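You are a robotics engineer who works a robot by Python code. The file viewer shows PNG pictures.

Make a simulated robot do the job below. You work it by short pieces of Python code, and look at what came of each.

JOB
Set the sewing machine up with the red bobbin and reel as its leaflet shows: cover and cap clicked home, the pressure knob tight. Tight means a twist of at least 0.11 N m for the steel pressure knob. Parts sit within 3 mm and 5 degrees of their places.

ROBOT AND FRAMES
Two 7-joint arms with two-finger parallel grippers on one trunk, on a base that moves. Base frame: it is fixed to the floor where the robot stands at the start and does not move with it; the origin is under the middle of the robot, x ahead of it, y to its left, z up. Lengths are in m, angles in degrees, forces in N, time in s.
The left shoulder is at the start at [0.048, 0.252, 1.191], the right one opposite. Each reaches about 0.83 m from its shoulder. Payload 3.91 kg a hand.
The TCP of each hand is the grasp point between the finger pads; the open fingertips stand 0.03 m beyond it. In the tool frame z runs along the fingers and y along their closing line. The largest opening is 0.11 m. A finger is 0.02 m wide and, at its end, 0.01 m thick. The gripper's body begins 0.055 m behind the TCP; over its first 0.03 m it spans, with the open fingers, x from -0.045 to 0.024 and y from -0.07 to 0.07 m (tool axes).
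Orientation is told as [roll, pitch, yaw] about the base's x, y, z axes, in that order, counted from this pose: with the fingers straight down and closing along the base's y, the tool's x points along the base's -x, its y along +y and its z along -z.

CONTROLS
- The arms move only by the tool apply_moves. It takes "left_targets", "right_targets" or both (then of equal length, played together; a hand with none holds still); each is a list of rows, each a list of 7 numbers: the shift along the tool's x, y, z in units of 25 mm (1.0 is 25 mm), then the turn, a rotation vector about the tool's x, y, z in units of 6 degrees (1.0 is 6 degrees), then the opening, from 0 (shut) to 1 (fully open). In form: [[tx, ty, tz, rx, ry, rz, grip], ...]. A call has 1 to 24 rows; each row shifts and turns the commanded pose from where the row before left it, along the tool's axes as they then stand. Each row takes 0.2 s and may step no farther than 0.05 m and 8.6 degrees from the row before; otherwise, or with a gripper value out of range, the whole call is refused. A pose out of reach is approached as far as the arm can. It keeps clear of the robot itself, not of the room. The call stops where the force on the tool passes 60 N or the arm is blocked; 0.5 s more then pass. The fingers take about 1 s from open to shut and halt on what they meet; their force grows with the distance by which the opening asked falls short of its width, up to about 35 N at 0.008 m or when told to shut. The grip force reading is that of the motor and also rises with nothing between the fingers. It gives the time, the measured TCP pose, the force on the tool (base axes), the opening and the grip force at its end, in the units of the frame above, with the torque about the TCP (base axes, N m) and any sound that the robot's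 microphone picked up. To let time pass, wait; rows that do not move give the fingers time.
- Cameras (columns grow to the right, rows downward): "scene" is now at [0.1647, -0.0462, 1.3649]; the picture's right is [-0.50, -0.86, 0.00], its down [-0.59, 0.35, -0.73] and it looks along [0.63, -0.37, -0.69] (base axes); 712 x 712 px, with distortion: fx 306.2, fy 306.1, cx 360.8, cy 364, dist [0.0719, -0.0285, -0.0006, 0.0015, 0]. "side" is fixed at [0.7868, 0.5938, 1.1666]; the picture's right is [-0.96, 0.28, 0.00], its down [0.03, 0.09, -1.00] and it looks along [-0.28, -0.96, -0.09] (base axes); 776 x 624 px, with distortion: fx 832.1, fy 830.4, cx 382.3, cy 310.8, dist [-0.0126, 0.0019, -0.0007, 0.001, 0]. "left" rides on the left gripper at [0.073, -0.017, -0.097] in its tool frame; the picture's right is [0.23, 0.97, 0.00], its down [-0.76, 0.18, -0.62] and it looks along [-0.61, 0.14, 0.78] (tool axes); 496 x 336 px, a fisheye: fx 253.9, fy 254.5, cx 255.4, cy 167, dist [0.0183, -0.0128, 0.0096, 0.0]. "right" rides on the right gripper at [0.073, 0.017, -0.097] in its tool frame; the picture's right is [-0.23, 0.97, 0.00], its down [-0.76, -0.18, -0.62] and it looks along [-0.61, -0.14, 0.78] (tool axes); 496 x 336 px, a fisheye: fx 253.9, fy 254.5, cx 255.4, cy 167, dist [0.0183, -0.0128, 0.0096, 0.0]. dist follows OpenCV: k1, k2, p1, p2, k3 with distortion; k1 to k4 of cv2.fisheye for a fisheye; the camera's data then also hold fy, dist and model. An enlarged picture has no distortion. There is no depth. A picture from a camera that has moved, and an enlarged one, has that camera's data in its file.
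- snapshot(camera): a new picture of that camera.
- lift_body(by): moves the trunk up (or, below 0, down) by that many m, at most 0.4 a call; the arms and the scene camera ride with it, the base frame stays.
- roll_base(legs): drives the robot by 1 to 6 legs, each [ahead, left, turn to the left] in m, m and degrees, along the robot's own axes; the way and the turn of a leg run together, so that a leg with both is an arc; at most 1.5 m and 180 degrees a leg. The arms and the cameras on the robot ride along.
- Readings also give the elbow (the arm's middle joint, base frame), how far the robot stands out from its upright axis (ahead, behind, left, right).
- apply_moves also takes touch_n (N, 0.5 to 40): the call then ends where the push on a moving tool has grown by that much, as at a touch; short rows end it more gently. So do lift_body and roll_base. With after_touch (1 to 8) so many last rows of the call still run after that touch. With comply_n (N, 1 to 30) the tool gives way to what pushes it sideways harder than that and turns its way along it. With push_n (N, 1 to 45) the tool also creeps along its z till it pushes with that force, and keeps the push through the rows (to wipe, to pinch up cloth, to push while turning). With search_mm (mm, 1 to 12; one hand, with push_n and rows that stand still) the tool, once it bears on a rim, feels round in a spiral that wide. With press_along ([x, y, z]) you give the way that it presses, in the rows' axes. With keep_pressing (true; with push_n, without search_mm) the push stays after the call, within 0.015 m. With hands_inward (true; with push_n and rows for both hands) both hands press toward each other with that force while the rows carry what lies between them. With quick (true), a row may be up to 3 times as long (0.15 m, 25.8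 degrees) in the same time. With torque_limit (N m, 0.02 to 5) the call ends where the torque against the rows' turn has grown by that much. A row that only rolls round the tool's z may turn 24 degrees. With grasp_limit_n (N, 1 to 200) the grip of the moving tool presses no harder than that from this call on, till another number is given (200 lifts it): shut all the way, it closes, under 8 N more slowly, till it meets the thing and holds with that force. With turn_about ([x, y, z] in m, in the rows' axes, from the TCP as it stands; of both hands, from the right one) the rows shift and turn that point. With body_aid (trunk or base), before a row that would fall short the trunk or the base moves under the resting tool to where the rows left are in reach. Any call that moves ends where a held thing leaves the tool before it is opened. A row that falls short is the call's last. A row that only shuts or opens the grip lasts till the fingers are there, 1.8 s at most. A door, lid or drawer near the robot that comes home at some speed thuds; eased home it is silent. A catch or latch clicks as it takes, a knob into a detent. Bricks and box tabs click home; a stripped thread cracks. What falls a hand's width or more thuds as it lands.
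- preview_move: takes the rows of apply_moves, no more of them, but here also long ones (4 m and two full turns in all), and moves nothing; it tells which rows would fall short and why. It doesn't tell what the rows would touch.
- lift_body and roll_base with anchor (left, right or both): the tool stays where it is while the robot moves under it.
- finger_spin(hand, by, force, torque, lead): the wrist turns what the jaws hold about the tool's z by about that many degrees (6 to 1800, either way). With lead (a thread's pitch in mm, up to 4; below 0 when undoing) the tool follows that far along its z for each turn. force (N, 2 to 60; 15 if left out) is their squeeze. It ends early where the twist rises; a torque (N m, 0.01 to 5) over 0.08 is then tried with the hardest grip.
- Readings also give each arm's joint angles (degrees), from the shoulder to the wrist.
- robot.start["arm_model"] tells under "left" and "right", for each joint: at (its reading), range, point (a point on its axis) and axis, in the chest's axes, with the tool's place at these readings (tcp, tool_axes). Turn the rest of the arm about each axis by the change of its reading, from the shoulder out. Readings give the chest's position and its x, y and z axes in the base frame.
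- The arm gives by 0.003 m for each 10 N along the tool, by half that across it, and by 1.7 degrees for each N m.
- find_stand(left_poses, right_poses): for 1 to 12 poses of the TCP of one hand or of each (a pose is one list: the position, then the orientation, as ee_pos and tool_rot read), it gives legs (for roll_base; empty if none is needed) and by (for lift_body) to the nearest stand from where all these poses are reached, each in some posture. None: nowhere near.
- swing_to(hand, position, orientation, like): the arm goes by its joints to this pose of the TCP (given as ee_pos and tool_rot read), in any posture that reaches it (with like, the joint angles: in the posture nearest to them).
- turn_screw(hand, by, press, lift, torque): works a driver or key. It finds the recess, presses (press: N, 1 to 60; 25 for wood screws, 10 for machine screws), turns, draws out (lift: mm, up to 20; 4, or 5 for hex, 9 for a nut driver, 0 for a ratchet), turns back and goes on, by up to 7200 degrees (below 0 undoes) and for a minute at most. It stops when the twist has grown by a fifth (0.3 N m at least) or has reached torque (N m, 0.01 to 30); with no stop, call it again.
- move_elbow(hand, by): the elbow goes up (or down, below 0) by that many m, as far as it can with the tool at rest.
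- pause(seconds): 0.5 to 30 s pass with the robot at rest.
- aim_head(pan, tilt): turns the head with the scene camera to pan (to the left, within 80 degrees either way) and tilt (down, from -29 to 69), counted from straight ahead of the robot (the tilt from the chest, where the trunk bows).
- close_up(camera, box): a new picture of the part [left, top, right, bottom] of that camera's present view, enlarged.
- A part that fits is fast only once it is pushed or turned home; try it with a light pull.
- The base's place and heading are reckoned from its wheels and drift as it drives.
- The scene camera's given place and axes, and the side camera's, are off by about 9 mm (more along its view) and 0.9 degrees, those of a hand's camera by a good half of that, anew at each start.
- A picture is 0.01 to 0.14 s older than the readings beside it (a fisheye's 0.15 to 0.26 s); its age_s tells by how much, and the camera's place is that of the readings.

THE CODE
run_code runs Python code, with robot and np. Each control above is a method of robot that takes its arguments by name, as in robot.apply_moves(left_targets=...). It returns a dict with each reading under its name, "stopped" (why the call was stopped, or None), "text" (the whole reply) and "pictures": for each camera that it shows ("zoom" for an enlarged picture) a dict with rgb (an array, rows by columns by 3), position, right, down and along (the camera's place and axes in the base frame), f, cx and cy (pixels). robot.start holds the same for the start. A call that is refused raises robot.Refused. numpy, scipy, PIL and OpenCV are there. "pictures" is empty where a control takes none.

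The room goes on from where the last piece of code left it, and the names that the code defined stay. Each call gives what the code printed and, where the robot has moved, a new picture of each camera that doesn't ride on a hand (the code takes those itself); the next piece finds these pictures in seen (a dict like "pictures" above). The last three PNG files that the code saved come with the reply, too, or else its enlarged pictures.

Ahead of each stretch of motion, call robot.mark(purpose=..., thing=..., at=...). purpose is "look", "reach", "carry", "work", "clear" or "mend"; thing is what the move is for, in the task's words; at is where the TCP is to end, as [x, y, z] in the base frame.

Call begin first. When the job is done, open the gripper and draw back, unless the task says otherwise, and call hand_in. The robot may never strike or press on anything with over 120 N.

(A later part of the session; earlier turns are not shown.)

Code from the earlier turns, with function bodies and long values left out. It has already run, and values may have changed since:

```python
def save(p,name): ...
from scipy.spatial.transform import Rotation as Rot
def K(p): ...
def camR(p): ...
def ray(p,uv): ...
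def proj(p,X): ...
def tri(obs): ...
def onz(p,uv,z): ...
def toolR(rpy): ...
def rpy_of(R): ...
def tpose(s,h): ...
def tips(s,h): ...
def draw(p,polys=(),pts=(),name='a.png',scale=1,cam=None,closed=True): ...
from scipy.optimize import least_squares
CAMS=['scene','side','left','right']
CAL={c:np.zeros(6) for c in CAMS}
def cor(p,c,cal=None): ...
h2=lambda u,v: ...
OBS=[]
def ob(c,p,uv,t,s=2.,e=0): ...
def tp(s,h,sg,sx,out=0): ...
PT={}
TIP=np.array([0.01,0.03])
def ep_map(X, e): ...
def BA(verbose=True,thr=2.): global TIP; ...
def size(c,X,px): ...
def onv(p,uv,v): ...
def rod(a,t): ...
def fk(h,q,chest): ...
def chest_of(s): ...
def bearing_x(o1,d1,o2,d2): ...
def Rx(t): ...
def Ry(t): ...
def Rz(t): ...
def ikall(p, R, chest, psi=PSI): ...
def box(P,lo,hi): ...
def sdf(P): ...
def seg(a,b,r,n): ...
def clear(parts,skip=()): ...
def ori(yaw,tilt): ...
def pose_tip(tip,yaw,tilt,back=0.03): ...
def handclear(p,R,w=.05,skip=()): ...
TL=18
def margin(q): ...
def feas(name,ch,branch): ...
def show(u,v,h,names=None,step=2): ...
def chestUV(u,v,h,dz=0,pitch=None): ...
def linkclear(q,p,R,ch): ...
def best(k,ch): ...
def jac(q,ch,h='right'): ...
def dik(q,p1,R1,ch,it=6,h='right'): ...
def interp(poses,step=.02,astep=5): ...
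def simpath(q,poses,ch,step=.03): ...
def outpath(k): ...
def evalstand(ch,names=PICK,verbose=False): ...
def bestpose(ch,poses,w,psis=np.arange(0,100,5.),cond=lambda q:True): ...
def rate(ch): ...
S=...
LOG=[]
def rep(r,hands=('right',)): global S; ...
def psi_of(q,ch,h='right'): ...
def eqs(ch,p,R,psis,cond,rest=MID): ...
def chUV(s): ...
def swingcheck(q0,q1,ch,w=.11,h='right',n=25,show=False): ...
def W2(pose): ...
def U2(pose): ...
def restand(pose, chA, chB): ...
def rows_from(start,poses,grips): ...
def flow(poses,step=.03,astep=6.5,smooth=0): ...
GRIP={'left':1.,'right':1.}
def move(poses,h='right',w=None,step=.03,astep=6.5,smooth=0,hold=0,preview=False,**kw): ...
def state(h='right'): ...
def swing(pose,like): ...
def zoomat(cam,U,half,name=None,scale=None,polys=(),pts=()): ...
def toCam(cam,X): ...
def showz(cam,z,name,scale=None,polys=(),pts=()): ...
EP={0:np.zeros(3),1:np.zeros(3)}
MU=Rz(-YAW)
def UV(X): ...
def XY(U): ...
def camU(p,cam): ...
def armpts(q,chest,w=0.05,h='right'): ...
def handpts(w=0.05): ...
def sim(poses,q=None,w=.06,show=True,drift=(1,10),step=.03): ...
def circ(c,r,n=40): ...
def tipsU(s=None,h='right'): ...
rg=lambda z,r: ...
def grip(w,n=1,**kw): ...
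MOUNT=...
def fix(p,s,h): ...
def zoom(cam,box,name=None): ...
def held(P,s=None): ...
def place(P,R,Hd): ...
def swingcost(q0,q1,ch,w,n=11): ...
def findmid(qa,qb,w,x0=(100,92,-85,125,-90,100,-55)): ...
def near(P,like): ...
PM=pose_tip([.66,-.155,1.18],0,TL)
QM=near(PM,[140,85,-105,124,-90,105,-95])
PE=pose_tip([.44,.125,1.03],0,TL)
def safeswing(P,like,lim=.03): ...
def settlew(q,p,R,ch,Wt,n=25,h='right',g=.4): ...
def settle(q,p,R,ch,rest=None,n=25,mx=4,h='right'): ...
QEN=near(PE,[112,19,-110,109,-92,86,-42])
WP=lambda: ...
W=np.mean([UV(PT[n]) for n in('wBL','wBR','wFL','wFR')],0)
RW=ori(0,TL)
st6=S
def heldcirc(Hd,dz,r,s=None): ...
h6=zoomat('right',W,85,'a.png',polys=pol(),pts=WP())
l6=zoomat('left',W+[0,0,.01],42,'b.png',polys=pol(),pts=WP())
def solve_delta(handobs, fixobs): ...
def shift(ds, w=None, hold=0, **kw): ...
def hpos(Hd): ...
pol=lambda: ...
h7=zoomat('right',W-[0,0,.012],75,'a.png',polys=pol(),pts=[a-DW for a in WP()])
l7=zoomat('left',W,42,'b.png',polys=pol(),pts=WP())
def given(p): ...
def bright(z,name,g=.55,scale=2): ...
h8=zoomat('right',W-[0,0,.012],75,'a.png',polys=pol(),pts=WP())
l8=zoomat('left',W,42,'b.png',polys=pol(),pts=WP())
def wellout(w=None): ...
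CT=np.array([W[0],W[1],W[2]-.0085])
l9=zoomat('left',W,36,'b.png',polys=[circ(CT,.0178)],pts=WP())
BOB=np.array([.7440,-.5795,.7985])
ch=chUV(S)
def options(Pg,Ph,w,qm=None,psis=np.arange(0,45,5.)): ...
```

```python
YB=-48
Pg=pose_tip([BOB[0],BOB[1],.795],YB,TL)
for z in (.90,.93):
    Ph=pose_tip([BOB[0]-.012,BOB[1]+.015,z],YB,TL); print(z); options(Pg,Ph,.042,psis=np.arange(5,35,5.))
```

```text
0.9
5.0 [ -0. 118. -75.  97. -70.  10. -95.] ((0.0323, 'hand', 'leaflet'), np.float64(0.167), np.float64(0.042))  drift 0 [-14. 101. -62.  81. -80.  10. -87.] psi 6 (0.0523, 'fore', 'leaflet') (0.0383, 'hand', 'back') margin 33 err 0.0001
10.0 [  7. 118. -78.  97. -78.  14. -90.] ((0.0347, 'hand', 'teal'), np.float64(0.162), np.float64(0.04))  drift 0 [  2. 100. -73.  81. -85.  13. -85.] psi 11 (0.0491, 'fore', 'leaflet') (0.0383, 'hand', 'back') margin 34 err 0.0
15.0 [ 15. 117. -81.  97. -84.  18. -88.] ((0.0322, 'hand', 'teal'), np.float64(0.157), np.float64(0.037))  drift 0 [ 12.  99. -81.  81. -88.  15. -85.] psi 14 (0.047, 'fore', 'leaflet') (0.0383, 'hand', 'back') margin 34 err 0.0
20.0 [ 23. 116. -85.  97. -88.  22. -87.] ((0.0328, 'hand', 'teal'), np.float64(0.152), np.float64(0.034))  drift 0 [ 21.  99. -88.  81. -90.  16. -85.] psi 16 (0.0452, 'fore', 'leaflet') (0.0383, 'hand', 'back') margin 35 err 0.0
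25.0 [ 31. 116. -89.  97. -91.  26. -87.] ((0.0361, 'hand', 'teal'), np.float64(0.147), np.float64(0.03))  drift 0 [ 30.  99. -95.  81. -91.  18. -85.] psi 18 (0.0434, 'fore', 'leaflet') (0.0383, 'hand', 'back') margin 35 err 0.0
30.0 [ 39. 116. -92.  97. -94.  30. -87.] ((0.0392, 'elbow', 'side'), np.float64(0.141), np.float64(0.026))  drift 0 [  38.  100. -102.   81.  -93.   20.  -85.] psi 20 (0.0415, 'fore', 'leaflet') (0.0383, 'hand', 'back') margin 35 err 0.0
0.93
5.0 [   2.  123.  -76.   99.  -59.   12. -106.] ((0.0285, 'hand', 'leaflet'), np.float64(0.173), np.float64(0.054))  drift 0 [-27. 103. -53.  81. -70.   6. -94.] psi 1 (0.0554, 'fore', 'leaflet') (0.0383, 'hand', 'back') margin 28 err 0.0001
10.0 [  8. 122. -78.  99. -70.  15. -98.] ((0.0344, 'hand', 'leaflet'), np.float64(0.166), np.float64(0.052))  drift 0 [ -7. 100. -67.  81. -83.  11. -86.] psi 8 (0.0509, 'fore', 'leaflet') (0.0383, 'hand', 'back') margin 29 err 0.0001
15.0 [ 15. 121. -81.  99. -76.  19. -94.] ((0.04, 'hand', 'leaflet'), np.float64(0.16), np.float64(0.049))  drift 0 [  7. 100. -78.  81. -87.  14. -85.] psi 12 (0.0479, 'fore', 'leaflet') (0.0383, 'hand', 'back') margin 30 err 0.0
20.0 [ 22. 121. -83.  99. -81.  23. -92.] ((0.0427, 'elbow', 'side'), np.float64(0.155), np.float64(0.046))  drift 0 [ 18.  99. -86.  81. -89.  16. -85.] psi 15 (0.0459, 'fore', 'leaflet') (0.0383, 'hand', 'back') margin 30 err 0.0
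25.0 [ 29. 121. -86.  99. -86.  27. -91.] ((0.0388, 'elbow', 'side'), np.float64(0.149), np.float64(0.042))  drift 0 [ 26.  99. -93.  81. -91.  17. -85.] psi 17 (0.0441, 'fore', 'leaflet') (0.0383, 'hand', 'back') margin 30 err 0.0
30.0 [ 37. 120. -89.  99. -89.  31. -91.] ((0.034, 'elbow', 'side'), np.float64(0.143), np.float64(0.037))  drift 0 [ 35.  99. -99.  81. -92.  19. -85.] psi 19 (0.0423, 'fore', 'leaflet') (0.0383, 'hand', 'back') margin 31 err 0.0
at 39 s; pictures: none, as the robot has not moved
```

```python
CMD=None
def swing(pose,like):
    global CMD
    p,R=W2(pose); r=rep(robot.swing_to(hand='right',position=p.tolist(),orientation=rpy_of(R).tolist(),like=[float(a) for a in like])); state(); CMD=None if r['stopped'] else pose; return r
def move(poses,w=None,step=.03,astep=6.5,smooth=0,hold=0,preview=False,**kw):
    global CMD
    s0=W2(CMD) if CMD is not None else tpose(S,'right'); P=flow([s0]+[W2(p) for p in poses],step,astep,smooth); P+=[P[-1]]*hold
    g=GRIP['right'] if w is None else w/.11
    rows=rows_from(s0,P,g)
    if preview: return len(rows),robot.preview_move(right_targets=rows)['text']
    GRIP['right']=g
    r=rep(robot.apply_moves(right_targets=rows,**kw)); state(); CMD=None if r['stopped'] else poses[-1]
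    print('   off target mm',((U2(tpose(S,'right'))[0]-poses[-1][0])*1000).round(1)); return r
_shift=shift
def shift(ds,**kw):
    global CMD
    r=_shift(ds,**kw)
    CMD=None if (r['stopped'] or CMD is None or 'push_n' in kw) else (CMD[0]+np.sum(ds,0),CMD[1]); return r
def rep(r,hands=('right',)):
    global S
    if 'right_ee_pos' in r: S=r; LOG.append({k:v for k,v in r.items() if k!='pictures'})
    skip=('time_s','trunk travel','robot x','stands out','chest ','head pan','left_','right_','right joints allow')
    print('t',r.get('time_s'),[l for l in r['text'].split('\n') if not l.startswith(skip)],'STOP' if r['stopped'] else '')
    for h in hands: print('  ',{k[len(h)+1:]:(np.array(v).tolist()) for k,v in r.items() if k.startswith(h+'_') and k[len(h)+1:] not in('elbow','ee_pos','tool_rot')},'chest z',r['chest position'][2])
    return r
robot.mark(purpose='reach',thing='red bobbin',at=XY(Pg[0]).tolist())
safeswing(PM,QM)
PHB=pose_tip([BOB[0]-.012,BOB[1]+.015,.905],YB,TL); QHB=[34,117,-90,97,-91,28,-88]
safeswing(PHB,QHB)
move([pose_tip([BOB[0],BOB[1],.818],YB,TL)],w=.036,step=.025,hold=2)
st10=S
bp=lambda B:[circ(B,.01025),circ(B-[0,0,.0115],.01025)]
h10=zoomat('right',BOB+[0,0,.008],50,'a.png',polys=tipsU()+bp(BOB),pts=[BOB]); d10=zoomat('side',BOB+[0,0,.01],52,'b.png',polys=tipsU()+bp(BOB),pts=[BOB]); h10b=zoomat('right',[.745,-.507,.79],75,'c.png',pts=[UV(PT[n]) for n in PT if n[:2]=='cv'])
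print((MU@(h10['given'][0]-h10['position'])*1000).round(1))
```

```text
swing [ 138.   82. -106.  124.  -91.  107.  -90.] ((0.0652, 'hand', 'arm'), np.float64(0.057), np.float64(0.0))
t 42.4 [] 
   {'force': [-0.4, -0.4, -0.4], 'ft_torque': [0.0, -0.03, 0.01], 'grip_width': 0.0419, 'gripper_force': 0.0, 'joint angles': [134.3, 82.2, -101.9, 123.8, -91.3, 107.7, -89.8]} chest z 1.2571
   uv tcp [ 0.6508 -0.1554  1.2086] tip [ 0.66   -0.1554  1.1801] rpy [  0.  -17.9   0. ] psi 98.8 (0.1403, 'shoulder', 'frame') (0.1458, 'hand', 'back')
swing [ 34. 117. -90.  98. -91.  28. -87.] ((0.0426, 'elbow', 'side'), np.float64(0.141), np.float64(0.028))
t 47.0 [] 
   {'force': [0.4, 0.1, -0.1], 'ft_torque': [0.02, 0.01, -0.01], 'grip_width': 0.0419, 'gripper_force': 0.2, 'joint angles': [31.9, 116.7, -88.5, 97.5, -90.7, 26.9, -87.1]} chest z 1.2578
   uv tcp [ 0.7249 -0.557   0.9323] tip [ 0.731  -0.5639  0.9038] rpy [ -0.1 -18.  -47.8] psi 26.1 (0.0563, 'fore', 'side') (0.0498, 'hand', 'back')
t 48.5 [] 
   {'force': [0.8, 0.2, 0.0], 'mean force': [0.02, -0.5, 0.11], 'ft_torque': [0.03, -0.02, -0.04], 'grip_width': 0.0358, 'gripper_force': 0.0, 'joint angles': [29.8, 102.8, -93.8, 84.0, -90.8, 19.7, -86.0]} chest z 1.2578
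   uv tcp [ 0.7379 -0.5718  0.8467] tip [ 0.7441 -0.5787  0.8182] rpy [ -0.1 -18.  -47.9] psi 19.7 (0.0546, 'fore', 'leaflet') (0.0389, 'hand', 'back')
   off target mm [0.1 0.9 0.2]
[ 0.8 -0.6  0.2]
at 49 s; pictures: scene, side, a.png, b.png, c.png
```

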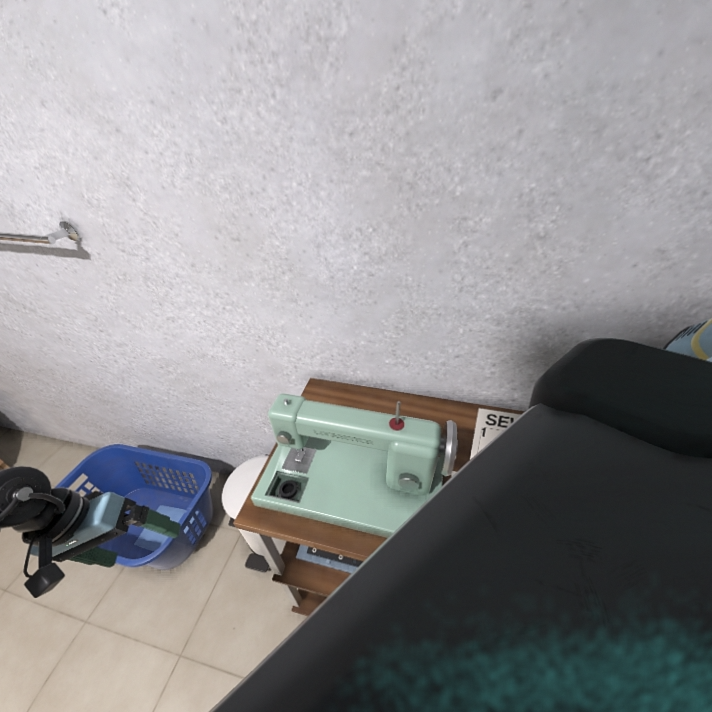

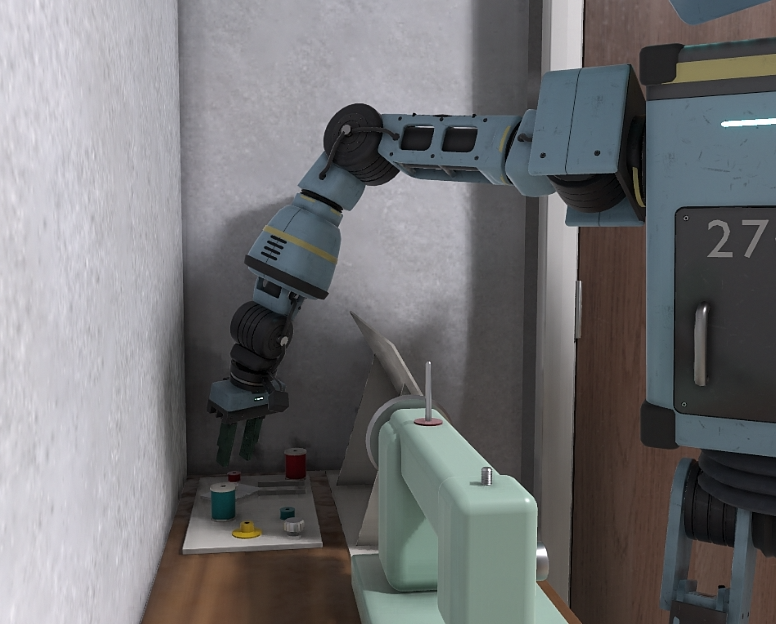

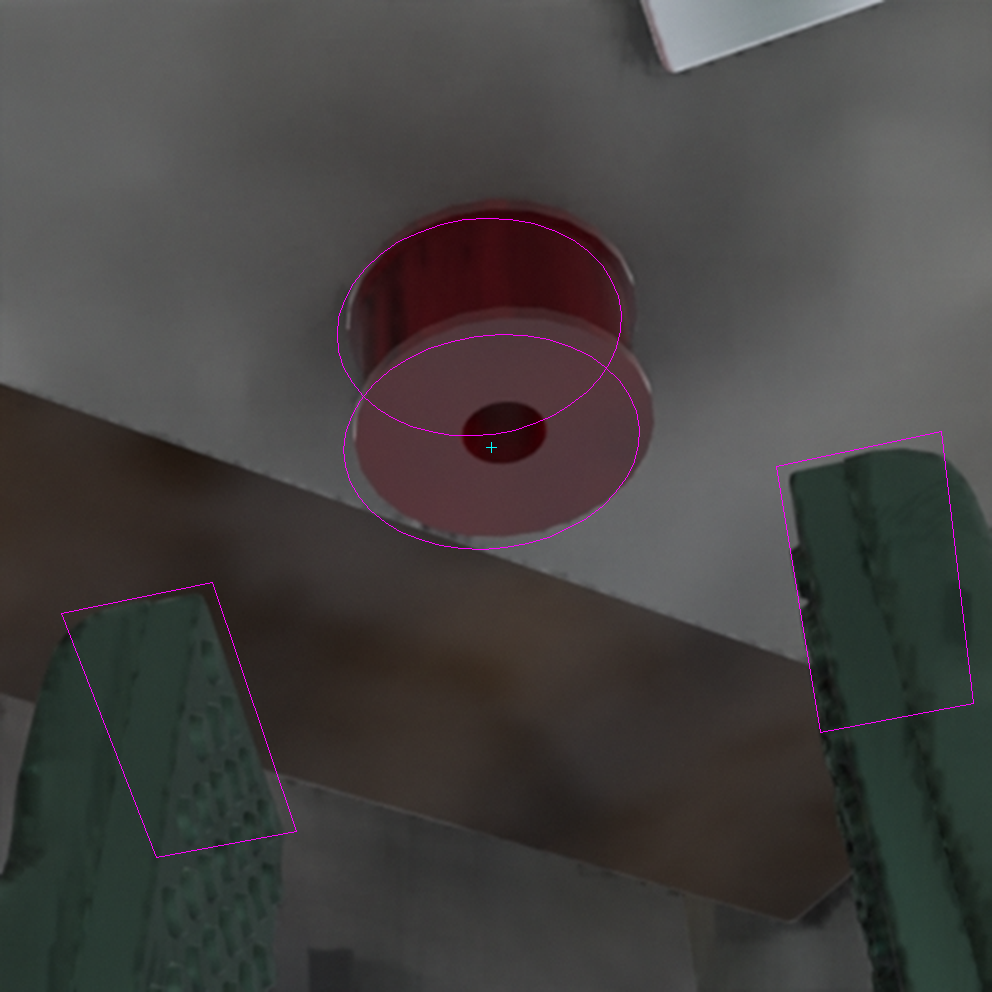

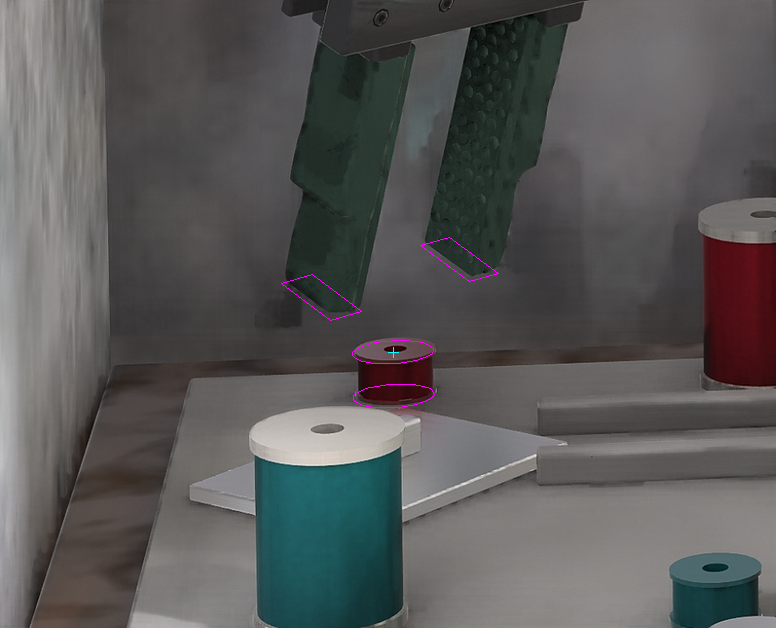

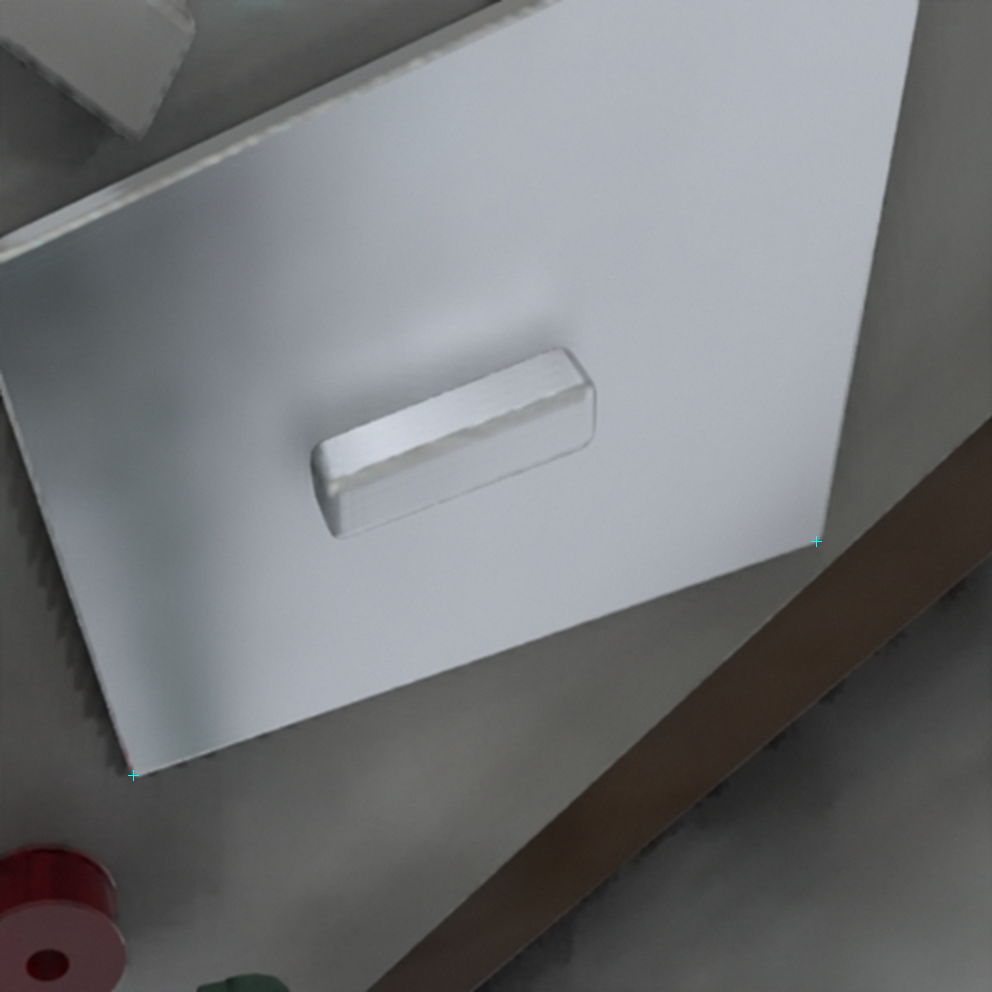

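```python
ob('right',h10,h2(504,432),'bob',1,1); ob('right',h10,h2(674,72),'cvC',1,1); ob('right',h10b,h2(823,541),'cvB',1,1)
ob('side',d10,(360,309),tp(st10,'right',1,1)+(1,),2,0); ob('side',d10,(470,279),tp(st10,'right',-1,1)+(1,),2.5,0)
for uv,t in [((789,474),(1,1)),((203,593),(-1,1))]: ob('right',h10,h2(*uv),tp(st10,'right',*t),1.5,1)
for n,uv in [('wFR',(101,439)),('wFL',(777,288)),('wBL',(775,621))]: ob('right',h6,h2(*uv),n,1,1)
ob('left',l6,h2(660,618),tp(st6,'right',1,1),1.5,1)
for n,uv in [('wFR',(474,246)),('wFL',(866,601)),('wBL',(807,796))]: ob('left',l6,h2(*uv),n,1,1)
FACE=0.0005
def BA(verbose=False,thr=2.):
    global TIP,FACE,SP
    names=sorted({o[3] for o in OBS if isinstance(o[3],str)})
    for n in names:
        if n not in PT: PT[n]=tri([(cor(o[1],o[0]),o[2]) for o in OBS if isinstance(o[3],str) and o[3]==n])[0]
    keys={}; N=len(OBS)
    def key(t): return keys.setdefault(tuple(np.round(t,4)),len(keys)+1)
    ci=np.array([CAMS.index(o[0]) for o in OBS]); Rg=np.array([camR(o[1]) for o in OBS]); Pg_=np.array([o[1]['position'] for o in OBS])
    D=np.array([ray(o[1],o[2])@camR(o[1]) for o in OBS]); D=D[:,:2]/D[:,2:]; wt=np.array([o[1]['f']/o[4] for o in OBS])[:,None]
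    isP=np.array([isinstance(o[3],str) for o in OBS]); pi=np.array([names.index(o[3]) if isinstance(o[3],str) else 0 for o in OBS])
    ct=np.array([o[1]['state'][o[0]+'_ee_pos'] if o[0] in MOUNT else [0,0,0] for o in OBS],float); ck=np.array([key(t) if o[0] in MOUNT else 0 for o,t in zip(OBS,ct)])
    tk=np.array([0 if p else key(o[3][1]) for o,p in zip(OBS,isP)]); tt=np.array([[0,0,0] if p else o[3][1] for o,p in zip(OBS,isP)],float); tR=np.array([np.eye(3) if p else o[3][2] for o,p in zip(OBS,isP)])
    ty=np.array([0 if p else o[3][3] for o,p in zip(OBS,isP)]); tx=np.array([0 if p else o[3][4] for o,p in zip(OBS,isP)])
    mp=np.array([o[5]==0 and (p or len(o[3])>5) for o,p in zip(OBS,isP)]); nk=len(keys)
    def un(x): return x[:24].reshape(4,6),x[24:27],x[27:30],x[30:30+6*nk].reshape(nk,6),x[30+6*nk:].reshape(-1,3)
    sg=np.array([[.009]*3+[np.radians(.9)]*3]*4)*np.array([1,1,.6,.6])[:,None]
    def f(x):
        cal,tip,E,sp,P=un(x); s0=np.r_[np.zeros((1,6)),sp]
        loc=np.einsum('nij,nj->ni',tR,np.c_[tx*tip[0],ty+np.sign(ty)*tip[2],np.full(N,tip[1])])
        X=np.where(isP[:,None],P[pi],tt+s0[tk,:3]+loc+np.cross(s0[tk,3:],loc))
        X=np.where(mp[:,None],X@Rz(np.degrees(E[2])).T+[E[0],E[1],0],X)
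        X=X-s0[ck,:3]-np.cross(s0[ck,3:],X-ct)
        q=np.einsum('ni,nij->nj',np.einsum('ni,nij->nj',X-Pg_,Rg)-cal[ci,:3],Rot.from_rotvec(cal[:,3:]).as_matrix()[ci])
        return np.r_[((q[:,:2]/q[:,2:]-D)*wt).ravel(),(cal/sg).ravel(),(tip-[.01,.03,.0004])/[.001,.0003,.0005],E/.02,(sp/([.0006]*3+[np.radians(.13)]*3)).ravel()]
    x0=np.concatenate([CAL[c] for c in CAMS]+[TIP,[FACE],EP[0],np.zeros(6*nk)]+[PT[n] for n in names])
    s=least_squares(f,x0,loss='soft_l1',f_scale=2,x_scale=.001); cal,tip,E,sp,P=un(s.x)
    sc,_,_,_,sP=un(np.sqrt(np.diag(np.linalg.inv(s.jac.T@s.jac))))
    TIP=tip[:2];FACE=tip[2];EP[0]=E; SP={k:sp[i-1] for k,i in keys.items()}
    for i,c in enumerate(CAMS): CAL[c]=cal[i]; print(c,np.round(cal[i][:3]*1000,1),np.round(np.degrees(cal[i][3:]),2),'+-',np.round(sc[i][:3]*1000,1),np.round(np.degrees(sc[i][3:]),2))
    print('tip',tip,'ep',E,'cost',round(s.cost,1),'n',N)
    for i,n in enumerate(names):
        PT[n]=P[i]
        if verbose and n[0] not in 'lt': print(n,UV(P[i]),np.round(sP[i]*1000,1))
    for i,o in enumerate(OBS):
        rr=s.fun[2*i:2*i+2]
        if np.abs(rr).max()>thr: print('res',i,o[0],o[3] if isinstance(o[3],str) else 'tip',np.round(rr*o[4],1))
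BA(True)
for k,v in SP.items(): print(UV(k),(MU@v[:3]*1000).round(1),np.degrees(v[3:]).round(2))
def truepose(s=None):
    s=s or S; t,R=tpose(s,'right'); d=SP.get(tuple(np.round(t,4)),np.zeros(6)); return U2((t+d[:3],Rot.from_rotvec(d[3:]).as_matrix()@R))
print('true-cmd',(truepose()[0]-CMD[0])*1000)
```

```text
scene [-17.8   3.9   2.1] [ 1.23 -0.93  0.38] +- [1.2 0.9 0.7] [0.09 0.11 0.07]
side [-2.1  0.3 -4.7] [ 0.16 -0.06 -0.07] +- [1.5 1.1 1.5] [0.06 0.1  0.07]
left [-1.3 -3.5 -3.8] [-0.12 -0.38 -0.41] +- [0.5 0.5 0.6] [0.15 0.14 0.1 ]
right [-4.7 -4.  -7.6] [-0.28 -0.69 -0.1 ] +- [0.3 0.3 0.5] [0.1  0.1  0.08]
tip [0.0098 0.0299 0.0007] ep [ 0.0003  0.0025 -0.0221] cost 54.5 n 162
bob [ 0.7433 -0.5773  0.7994] [0.5 0.9 0.9]
cap [ 0.7217 -0.3418  0.8021] [0.5 0.6 0.8]
case [ 0.6634 -0.4497  0.8024] [0.4 0.7 0.7]
cvA [ 0.7482 -0.4599  0.7919] [1.  2.  2.9]
cvB [ 0.7901 -0.4963  0.7912] [0.5 0.7 0.6]
cvC [ 0.742  -0.5527  0.791 ] [0.8 1.2 1.6]
cvD [ 0.7002 -0.5163  0.7917] [0.5 0.9 0.8]
knob [ 0.6627 -0.3311  0.8062] [0.5 0.6 0.8]
mat1 [ 0.7989 -0.3007  0.7872] [0.7 2.6 1.3]
mat3 [ 0.6283 -0.5978  0.7875] [0.7 1.6 1.3]
pFL [0.5045 0.1596 0.8154] [0.7 0.5 0.9]
pFR [0.5038 0.0998 0.8155] [0.7 0.5 0.9]
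pinbase [ 0.5428 -0.0806  0.9864] [0.6 0.5 0.8]
pintop [ 0.5427 -0.0802  1.044 ] [0.7 0.5 0.8]
reel [ 0.6489 -0.5748  0.8315] [0.5 1.  0.9]
ring [0.4699 0.1301 0.7979] [2.1 1.4 4.5]
studtop [0.5447 0.133  1.0009] [0.6 0.5 0.7]
wBL [0.498  0.1676 0.8147] [0.7 0.4 0.8]
wBR [0.497  0.0919 0.8149] [0.6 0.5 0.9]
wFL [0.4424 0.1682 0.815 ] [0.6 0.4 0.8]
wFR [0.4417 0.0925 0.8148] [0.5 0.4 0.9]
res 9 side tip [3.1 0.4]
res 157 right wBL [0.3 2.6]
[ 0.3243 -0.3744  1.1656] [0.  0.1 0.2] [0.02 0.01 0.03]
[0.4299 0.0348 1.2422] [ 0.6 -0.4 -0.4] [-0.11 -0.07 -0.03]
[ 0.5875 -0.324   1.1486] [0.3 0.1 0.2] [ 0.04 -0.07 -0.03]
[0.3018 0.3181 0.8835] [-0.2  0.1 -0.3] [0.04 0.04 0.  ]
[ 0.6628 -0.4363  0.8598] [-0.2  0.6  0. ] [-0.   -0.05  0.  ]
[ 0.663  -0.4463  0.8228] [ 0.1 -0.   0. ] [-0. -0.  0.]
[ 0.6505 -0.154   1.2081] [ 0.1 -0.2  0. ] [-0.   -0.01  0.02]
[0.431  0.1251 1.0585] [-0.3 -0.7 -0.6] [-0.06  0.02 -0.04]
[ 0.7379 -0.5718  0.8467] [ 0.  -0.5  0. ] [-0.04  0.02  0.02]
[0.462  0.1293 0.8605] [-0.2  0.3  1.5] [ 0.04 -0.05 -0.04]
[0.3019 0.3182 0.8837] [-0.1  0.1 -0.3] [0.05 0.04 0.02]
true-cmd [0.1432 0.3625 0.2053]
at 49 s; pictures: none, as the robot has not moved
```

```python
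BOB=UV(PT['bob']); fw=Rz(YB)@[1,0,0]
G=pose_tip(np.r_[BOB[:2],.7948]+.003*fw,YB,TL)
r=move([G],step=.012,hold=1)
if not r['stopped']: grip(0,grasp_limit_n=20)
st11=S
h11=zoomat('right',BOB,45,'a.png',polys=tipsU()+bp(BOB),pts=[BOB]); d11=zoomat('side',BOB+[0,0,.01],52,'b.png',polys=tipsU()+bp(BOB),pts=[BOB])
```

```text
t 49.3 [] 
   {'force': [-0.3, 0.4, -0.3], 'ft_torque': [-0.01, -0.01, 0.03], 'grip_width': 0.0358, 'gripper_force': 0.1, 'joint angles': [29.0, 99.1, -94.4, 80.7, -91.6, 18.4, -84.5]} chest z 1.2578
   uv tcp [ 0.7383 -0.5716  0.8239] tip [ 0.7445 -0.5785  0.7954] rpy [ -0.1 -18.  -47.9] psi 18.5 (0.0441, 'fore', 'leaflet') (0.0375, 'hand', 'back')
   off target mm [-0.8  1.   0.6]
t 50.8 [] 
   {'force': [0.0, 0.2, -0.2], 'mean force': [0.01, -0.06, 0.11], 'ft_torque': [0.0, -0.02, -0.01], 'grip_width': 0.0194, 'gripper_force': 20.5, 'joint angles': [28.9, 99.1, -94.4, 80.7, -91.7, 18.4, -84.4]} chest z 1.2578
   uv tcp [ 0.738  -0.5715  0.824 ] tip [ 0.7442 -0.5785  0.7955] rpy [ -0.1 -18.  -47.9] psi 18.4 (0.0439, 'fore', 'leaflet') (0.0379, 'hand', 'back')
at 51 s; pictures: scene, side, a.png, b.png
```

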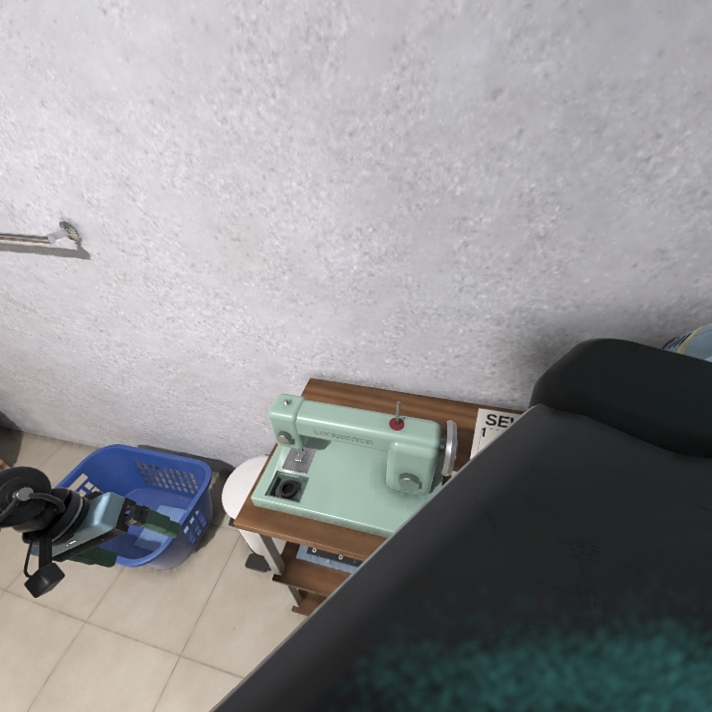

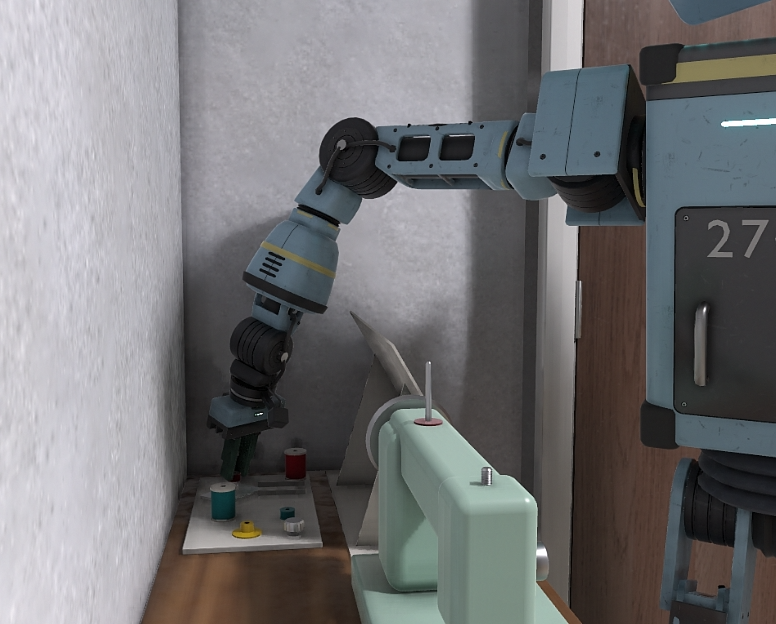

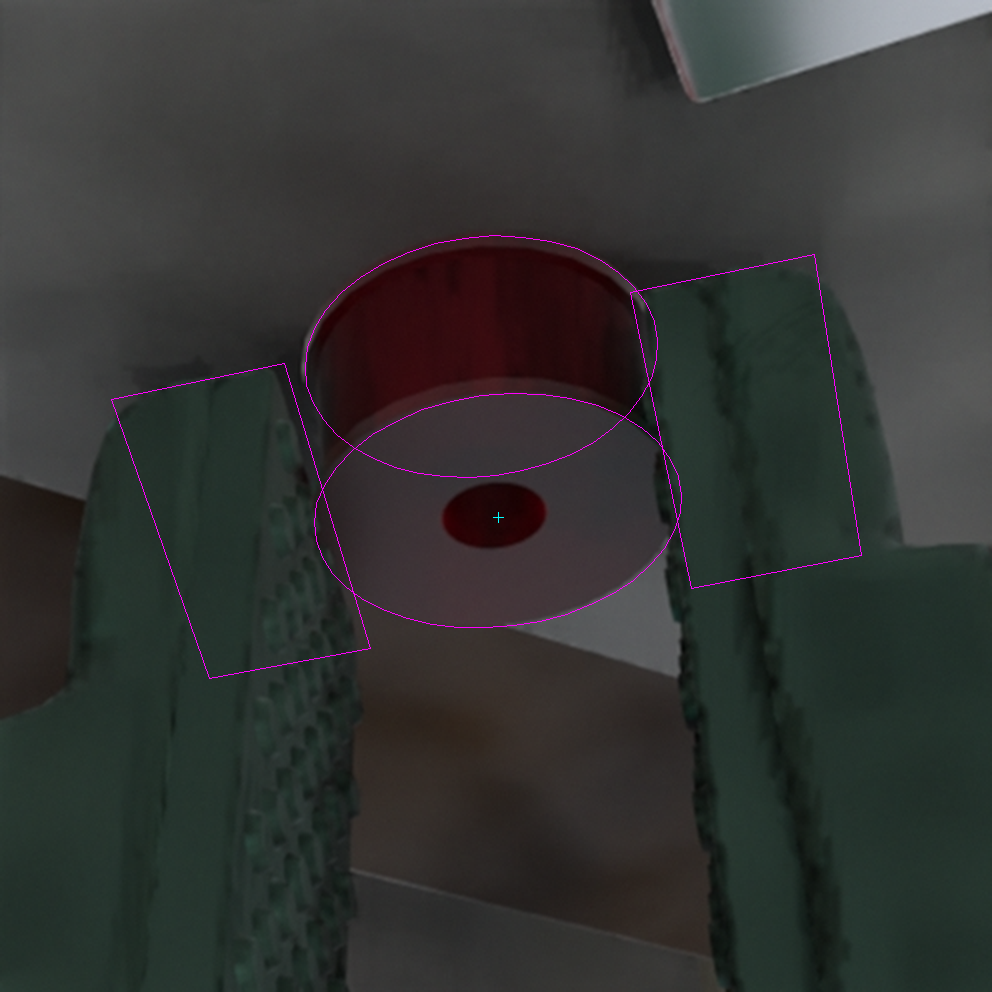

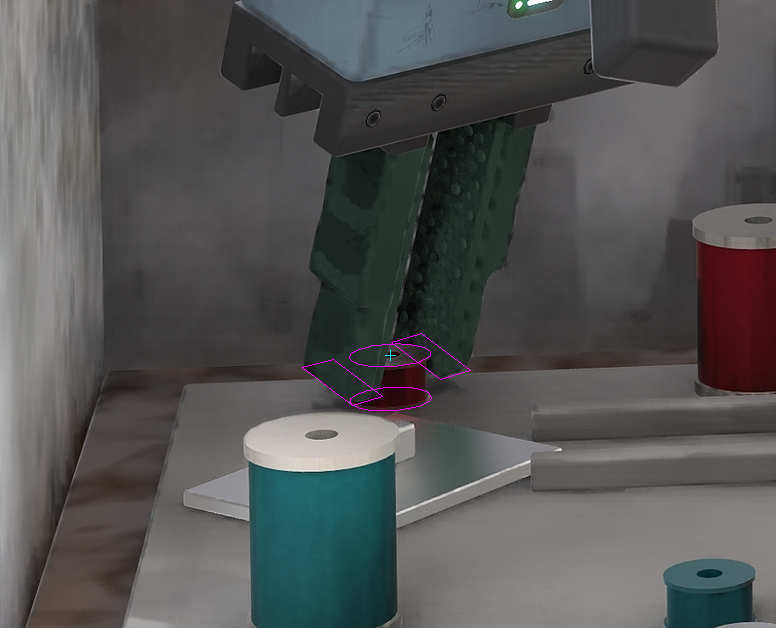

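```python
HB=held(BOB-[0,0,.0114]); HB[0][1]=0.0; print(HB)
W=np.mean([UV(PT[n]) for n in('wBL','wBR','wFL','wFR')],0); CT=W-[0,0,.0083]; print(W)
robot.mark(purpose='carry',thing='red bobbin',at=XY(place(CT-[0,0,.004],RW,HB)[0]).tolist())
move([pose_tip([BOB[0]+.001,BOB[1]-.001,.81],YB,TL),PHB],step=.03)
hcv=zoomat('right',[.745,-.507,.79],70,'c.png',pts=[UV(PT[n]) for n in PT if n[:2]=='cv']); stcv=S
safeswing(PM,QM)
pb=lambda:[heldcirc(HB,0,.01025),heldcirc(HB,.0114,.01025)]
d12=zoomat('side',hpos(HB),52,'a.png',polys=tipsU()+pb()); h12=zoomat('right',hpos(HB),45,'b.png',polys=pb())
```

```text
(array([0.0037, 0.    , 0.0366]), array([-0.309 , -0.0017, -0.9511]))
[0.4698 0.13   0.8148]
t 52.2 [] 
   {'force': [-0.5, 0.5, 1.1], 'ft_torque': [-0.02, -0.02, -0.03], 'grip_width': 0.0192, 'gripper_force': 20.7, 'joint angles': [31.9, 117.0, -88.7, 97.9, -90.8, 26.7, -87.0]} chest z 1.2575
   uv tcp [ 0.7244 -0.5573  0.9338] tip [ 0.7306 -0.5642  0.9053] rpy [  0.  -18.  -47.9] psi 25.8 (0.0562, 'fore', 'side') (0.0519, 'hand', 'back')
   off target mm [-1.4  0.3  0.3]
swing [ 139.   82. -107.  124.  -91.  107.  -90.] ((0.042, 'hand', 'teal'), np.float64(0.146), np.float64(0.031))
t 56.7 [] 
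   {'force': [-0.4, 0.5, -0.4], 'ft_torque': [-0.05, -0.01, 0.04], 'grip_width': 0.0192, 'gripper_force': 20.6, 'joint angles': [129.9, 82.3, -97.8, 123.9, -91.9, 107.9, -89.7]} chest z 1.2581
   uv tcp [ 0.6503 -0.155   1.2085] tip [ 0.6597 -0.155   1.18  ] rpy [  0.  -18.1   0. ] psi 99.3 (0.1393, 'shoulder', 'frame') (0.1462, 'hand', 'back')
at 57 s; pictures: scene, side, c.png, a.png, b.png
```

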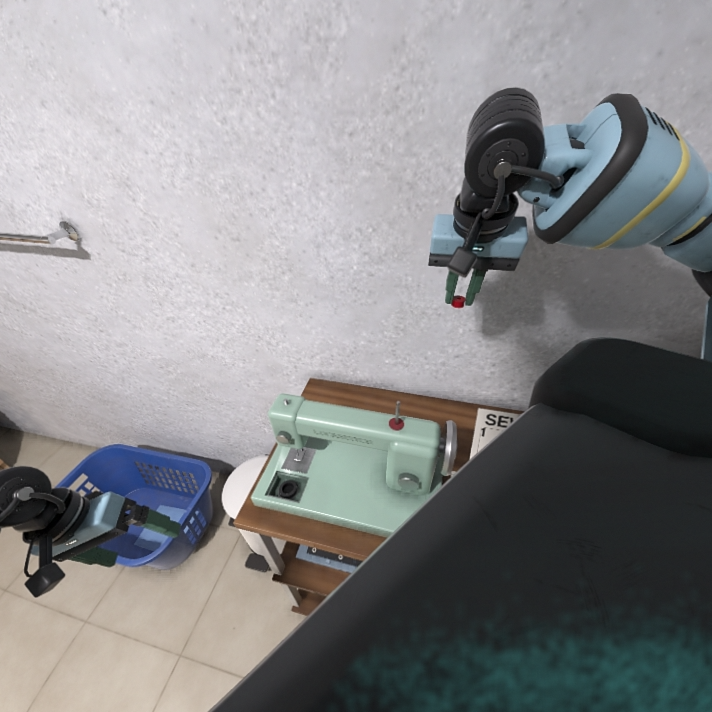

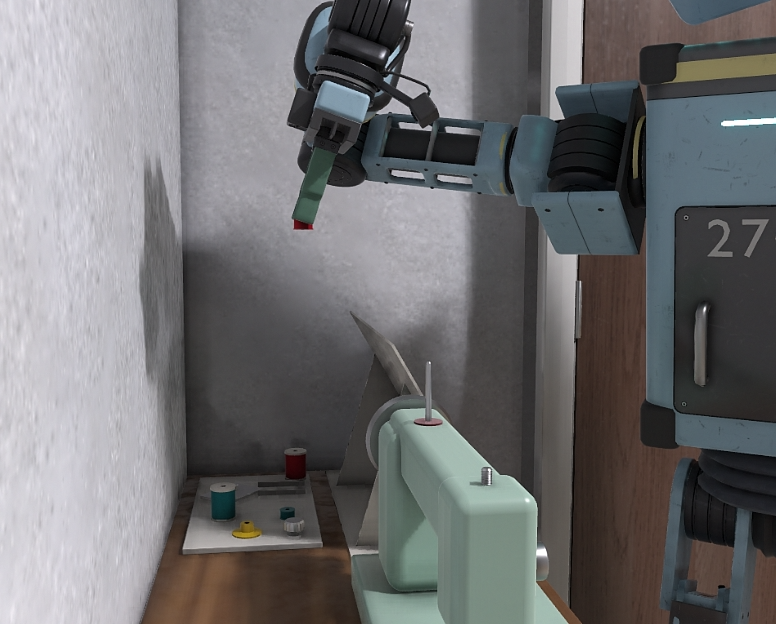

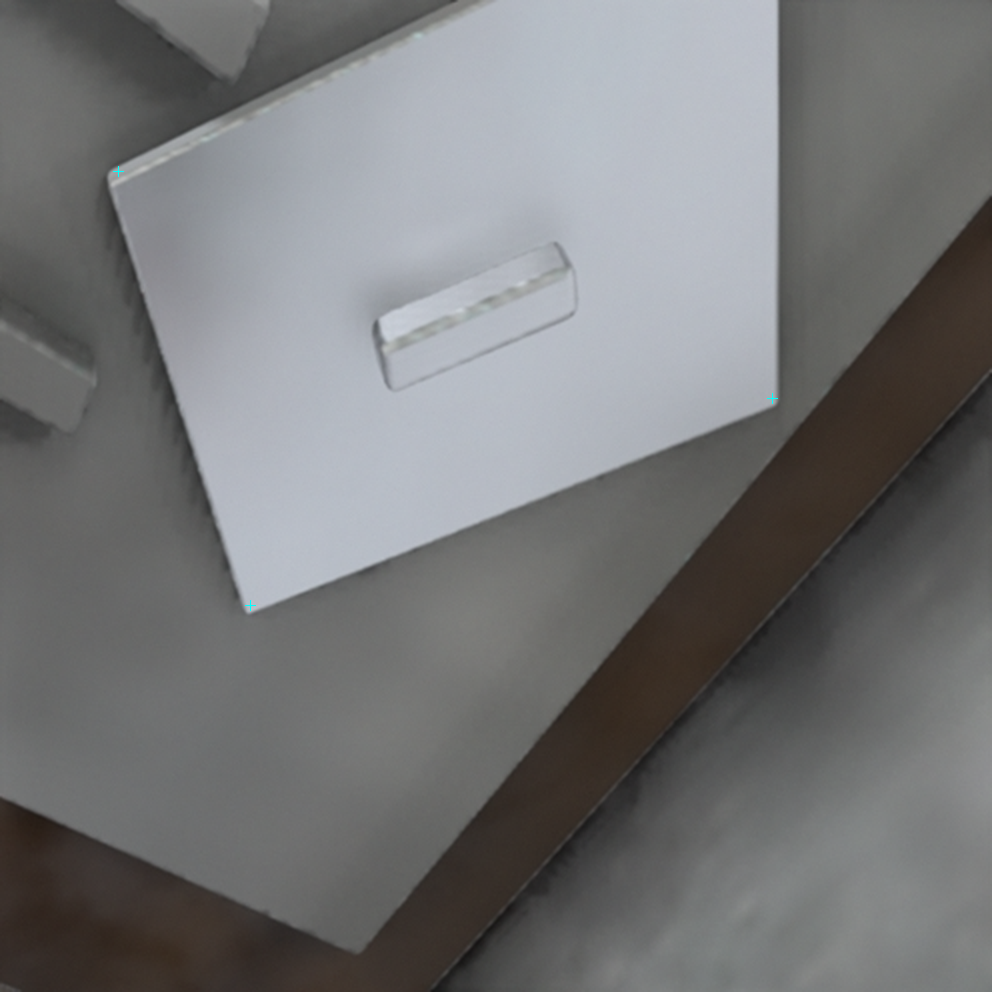

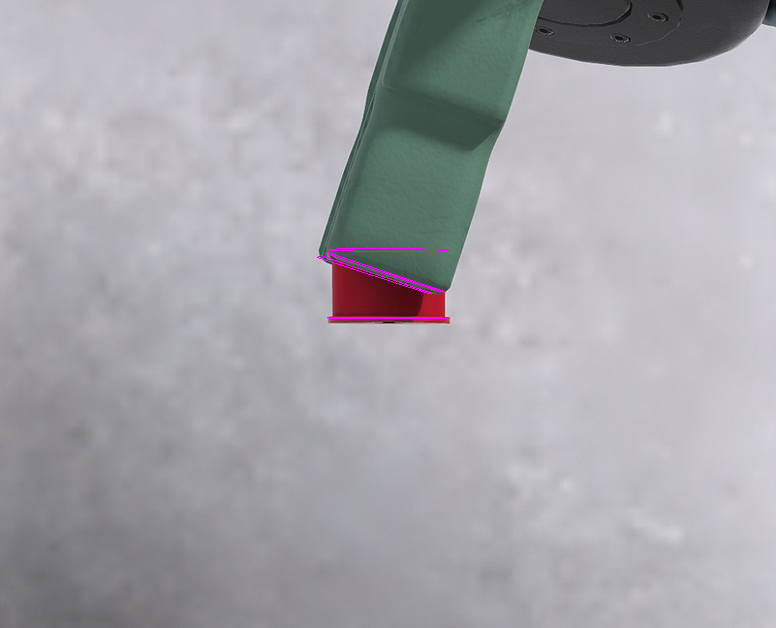

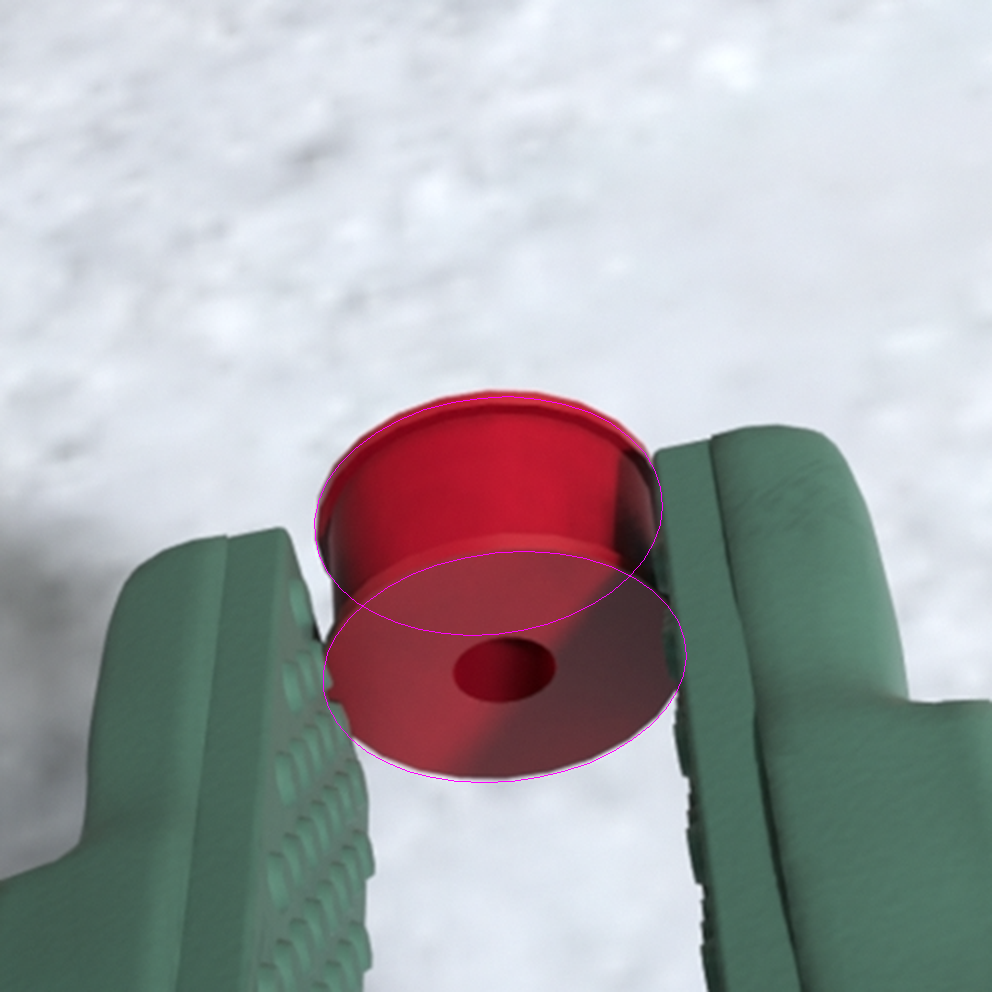

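```python
HB=(HB[0]-.0004*HB[1],HB[1])
safeswing(PE,QEN)
move([pose_tip([.448,W[1],.88],0,TL),place([W[0]-.003,W[1],.824],RW,HB),place(CT+[0,0,.007],RW,HB)],step=.03,smooth=15,hold=2)
st13=S
pc_=lambda:[circ(CT,.0178),circ(CT,.012)]
h13=zoomat('right',CT+[0,0,.005],60,'a.png',polys=pb()+pc_(),pts=WP()); l13=zoomat('left',W,36,'b.png',polys=pb()+pc_(),pts=WP())
print(hpos(HB),(MU@(h13['given'][0]-h13['position'])*1000).round(1))
```

```text
swing [ 113.   20. -110.  107.  -93.   85.  -43.] ((0.0658, 'hand', 'arm'), np.float64(0.054), np.float64(0.0))
t 59.7 [] 
   {'force': [0.3, -0.7, 0.6], 'ft_torque': [0.01, 0.01, 0.02], 'grip_width': 0.0192, 'gripper_force': 20.6, 'joint angles': [112.4, 20.2, -109.0, 106.6, -93.8, 86.2, -42.6]} chest z 1.2578
   uv tcp [0.4294 0.1255 1.0586] tip [0.4388 0.1255 1.0301] rpy [  0.  -18.2   0. ] psi 71.0 (0.1395, 'shoulder', 'frame') (0.0712, 'hand', 'arm')
t 62.0 [] 
   {'force': [0.1, -0.2, -0.1], 'mean force': [0.12, -0.13, -0.07], 'ft_torque': [0.02, -0.02, 0.03], 'grip_width': 0.0192, 'gripper_force': 20.1, 'joint angles': [91.6, 15.9, -121.4, 90.0, -112.5, 69.7, -42.9]} chest z 1.2579
   uv tcp [0.4631 0.1298 0.8506] tip [0.4724 0.1298 0.8221] rpy [  0.  -18.2   0. ] psi 68.9 (0.0496, 'fore', 'arm') (0.0104, 'hand', 'dial')
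   off target mm [ 1.1 -0.2  0.7]
[0.471  0.1298 0.8143] [ 1.1 -0.5 -1.2]
at 62 s; pictures: scene, side, a.png, b.png
```

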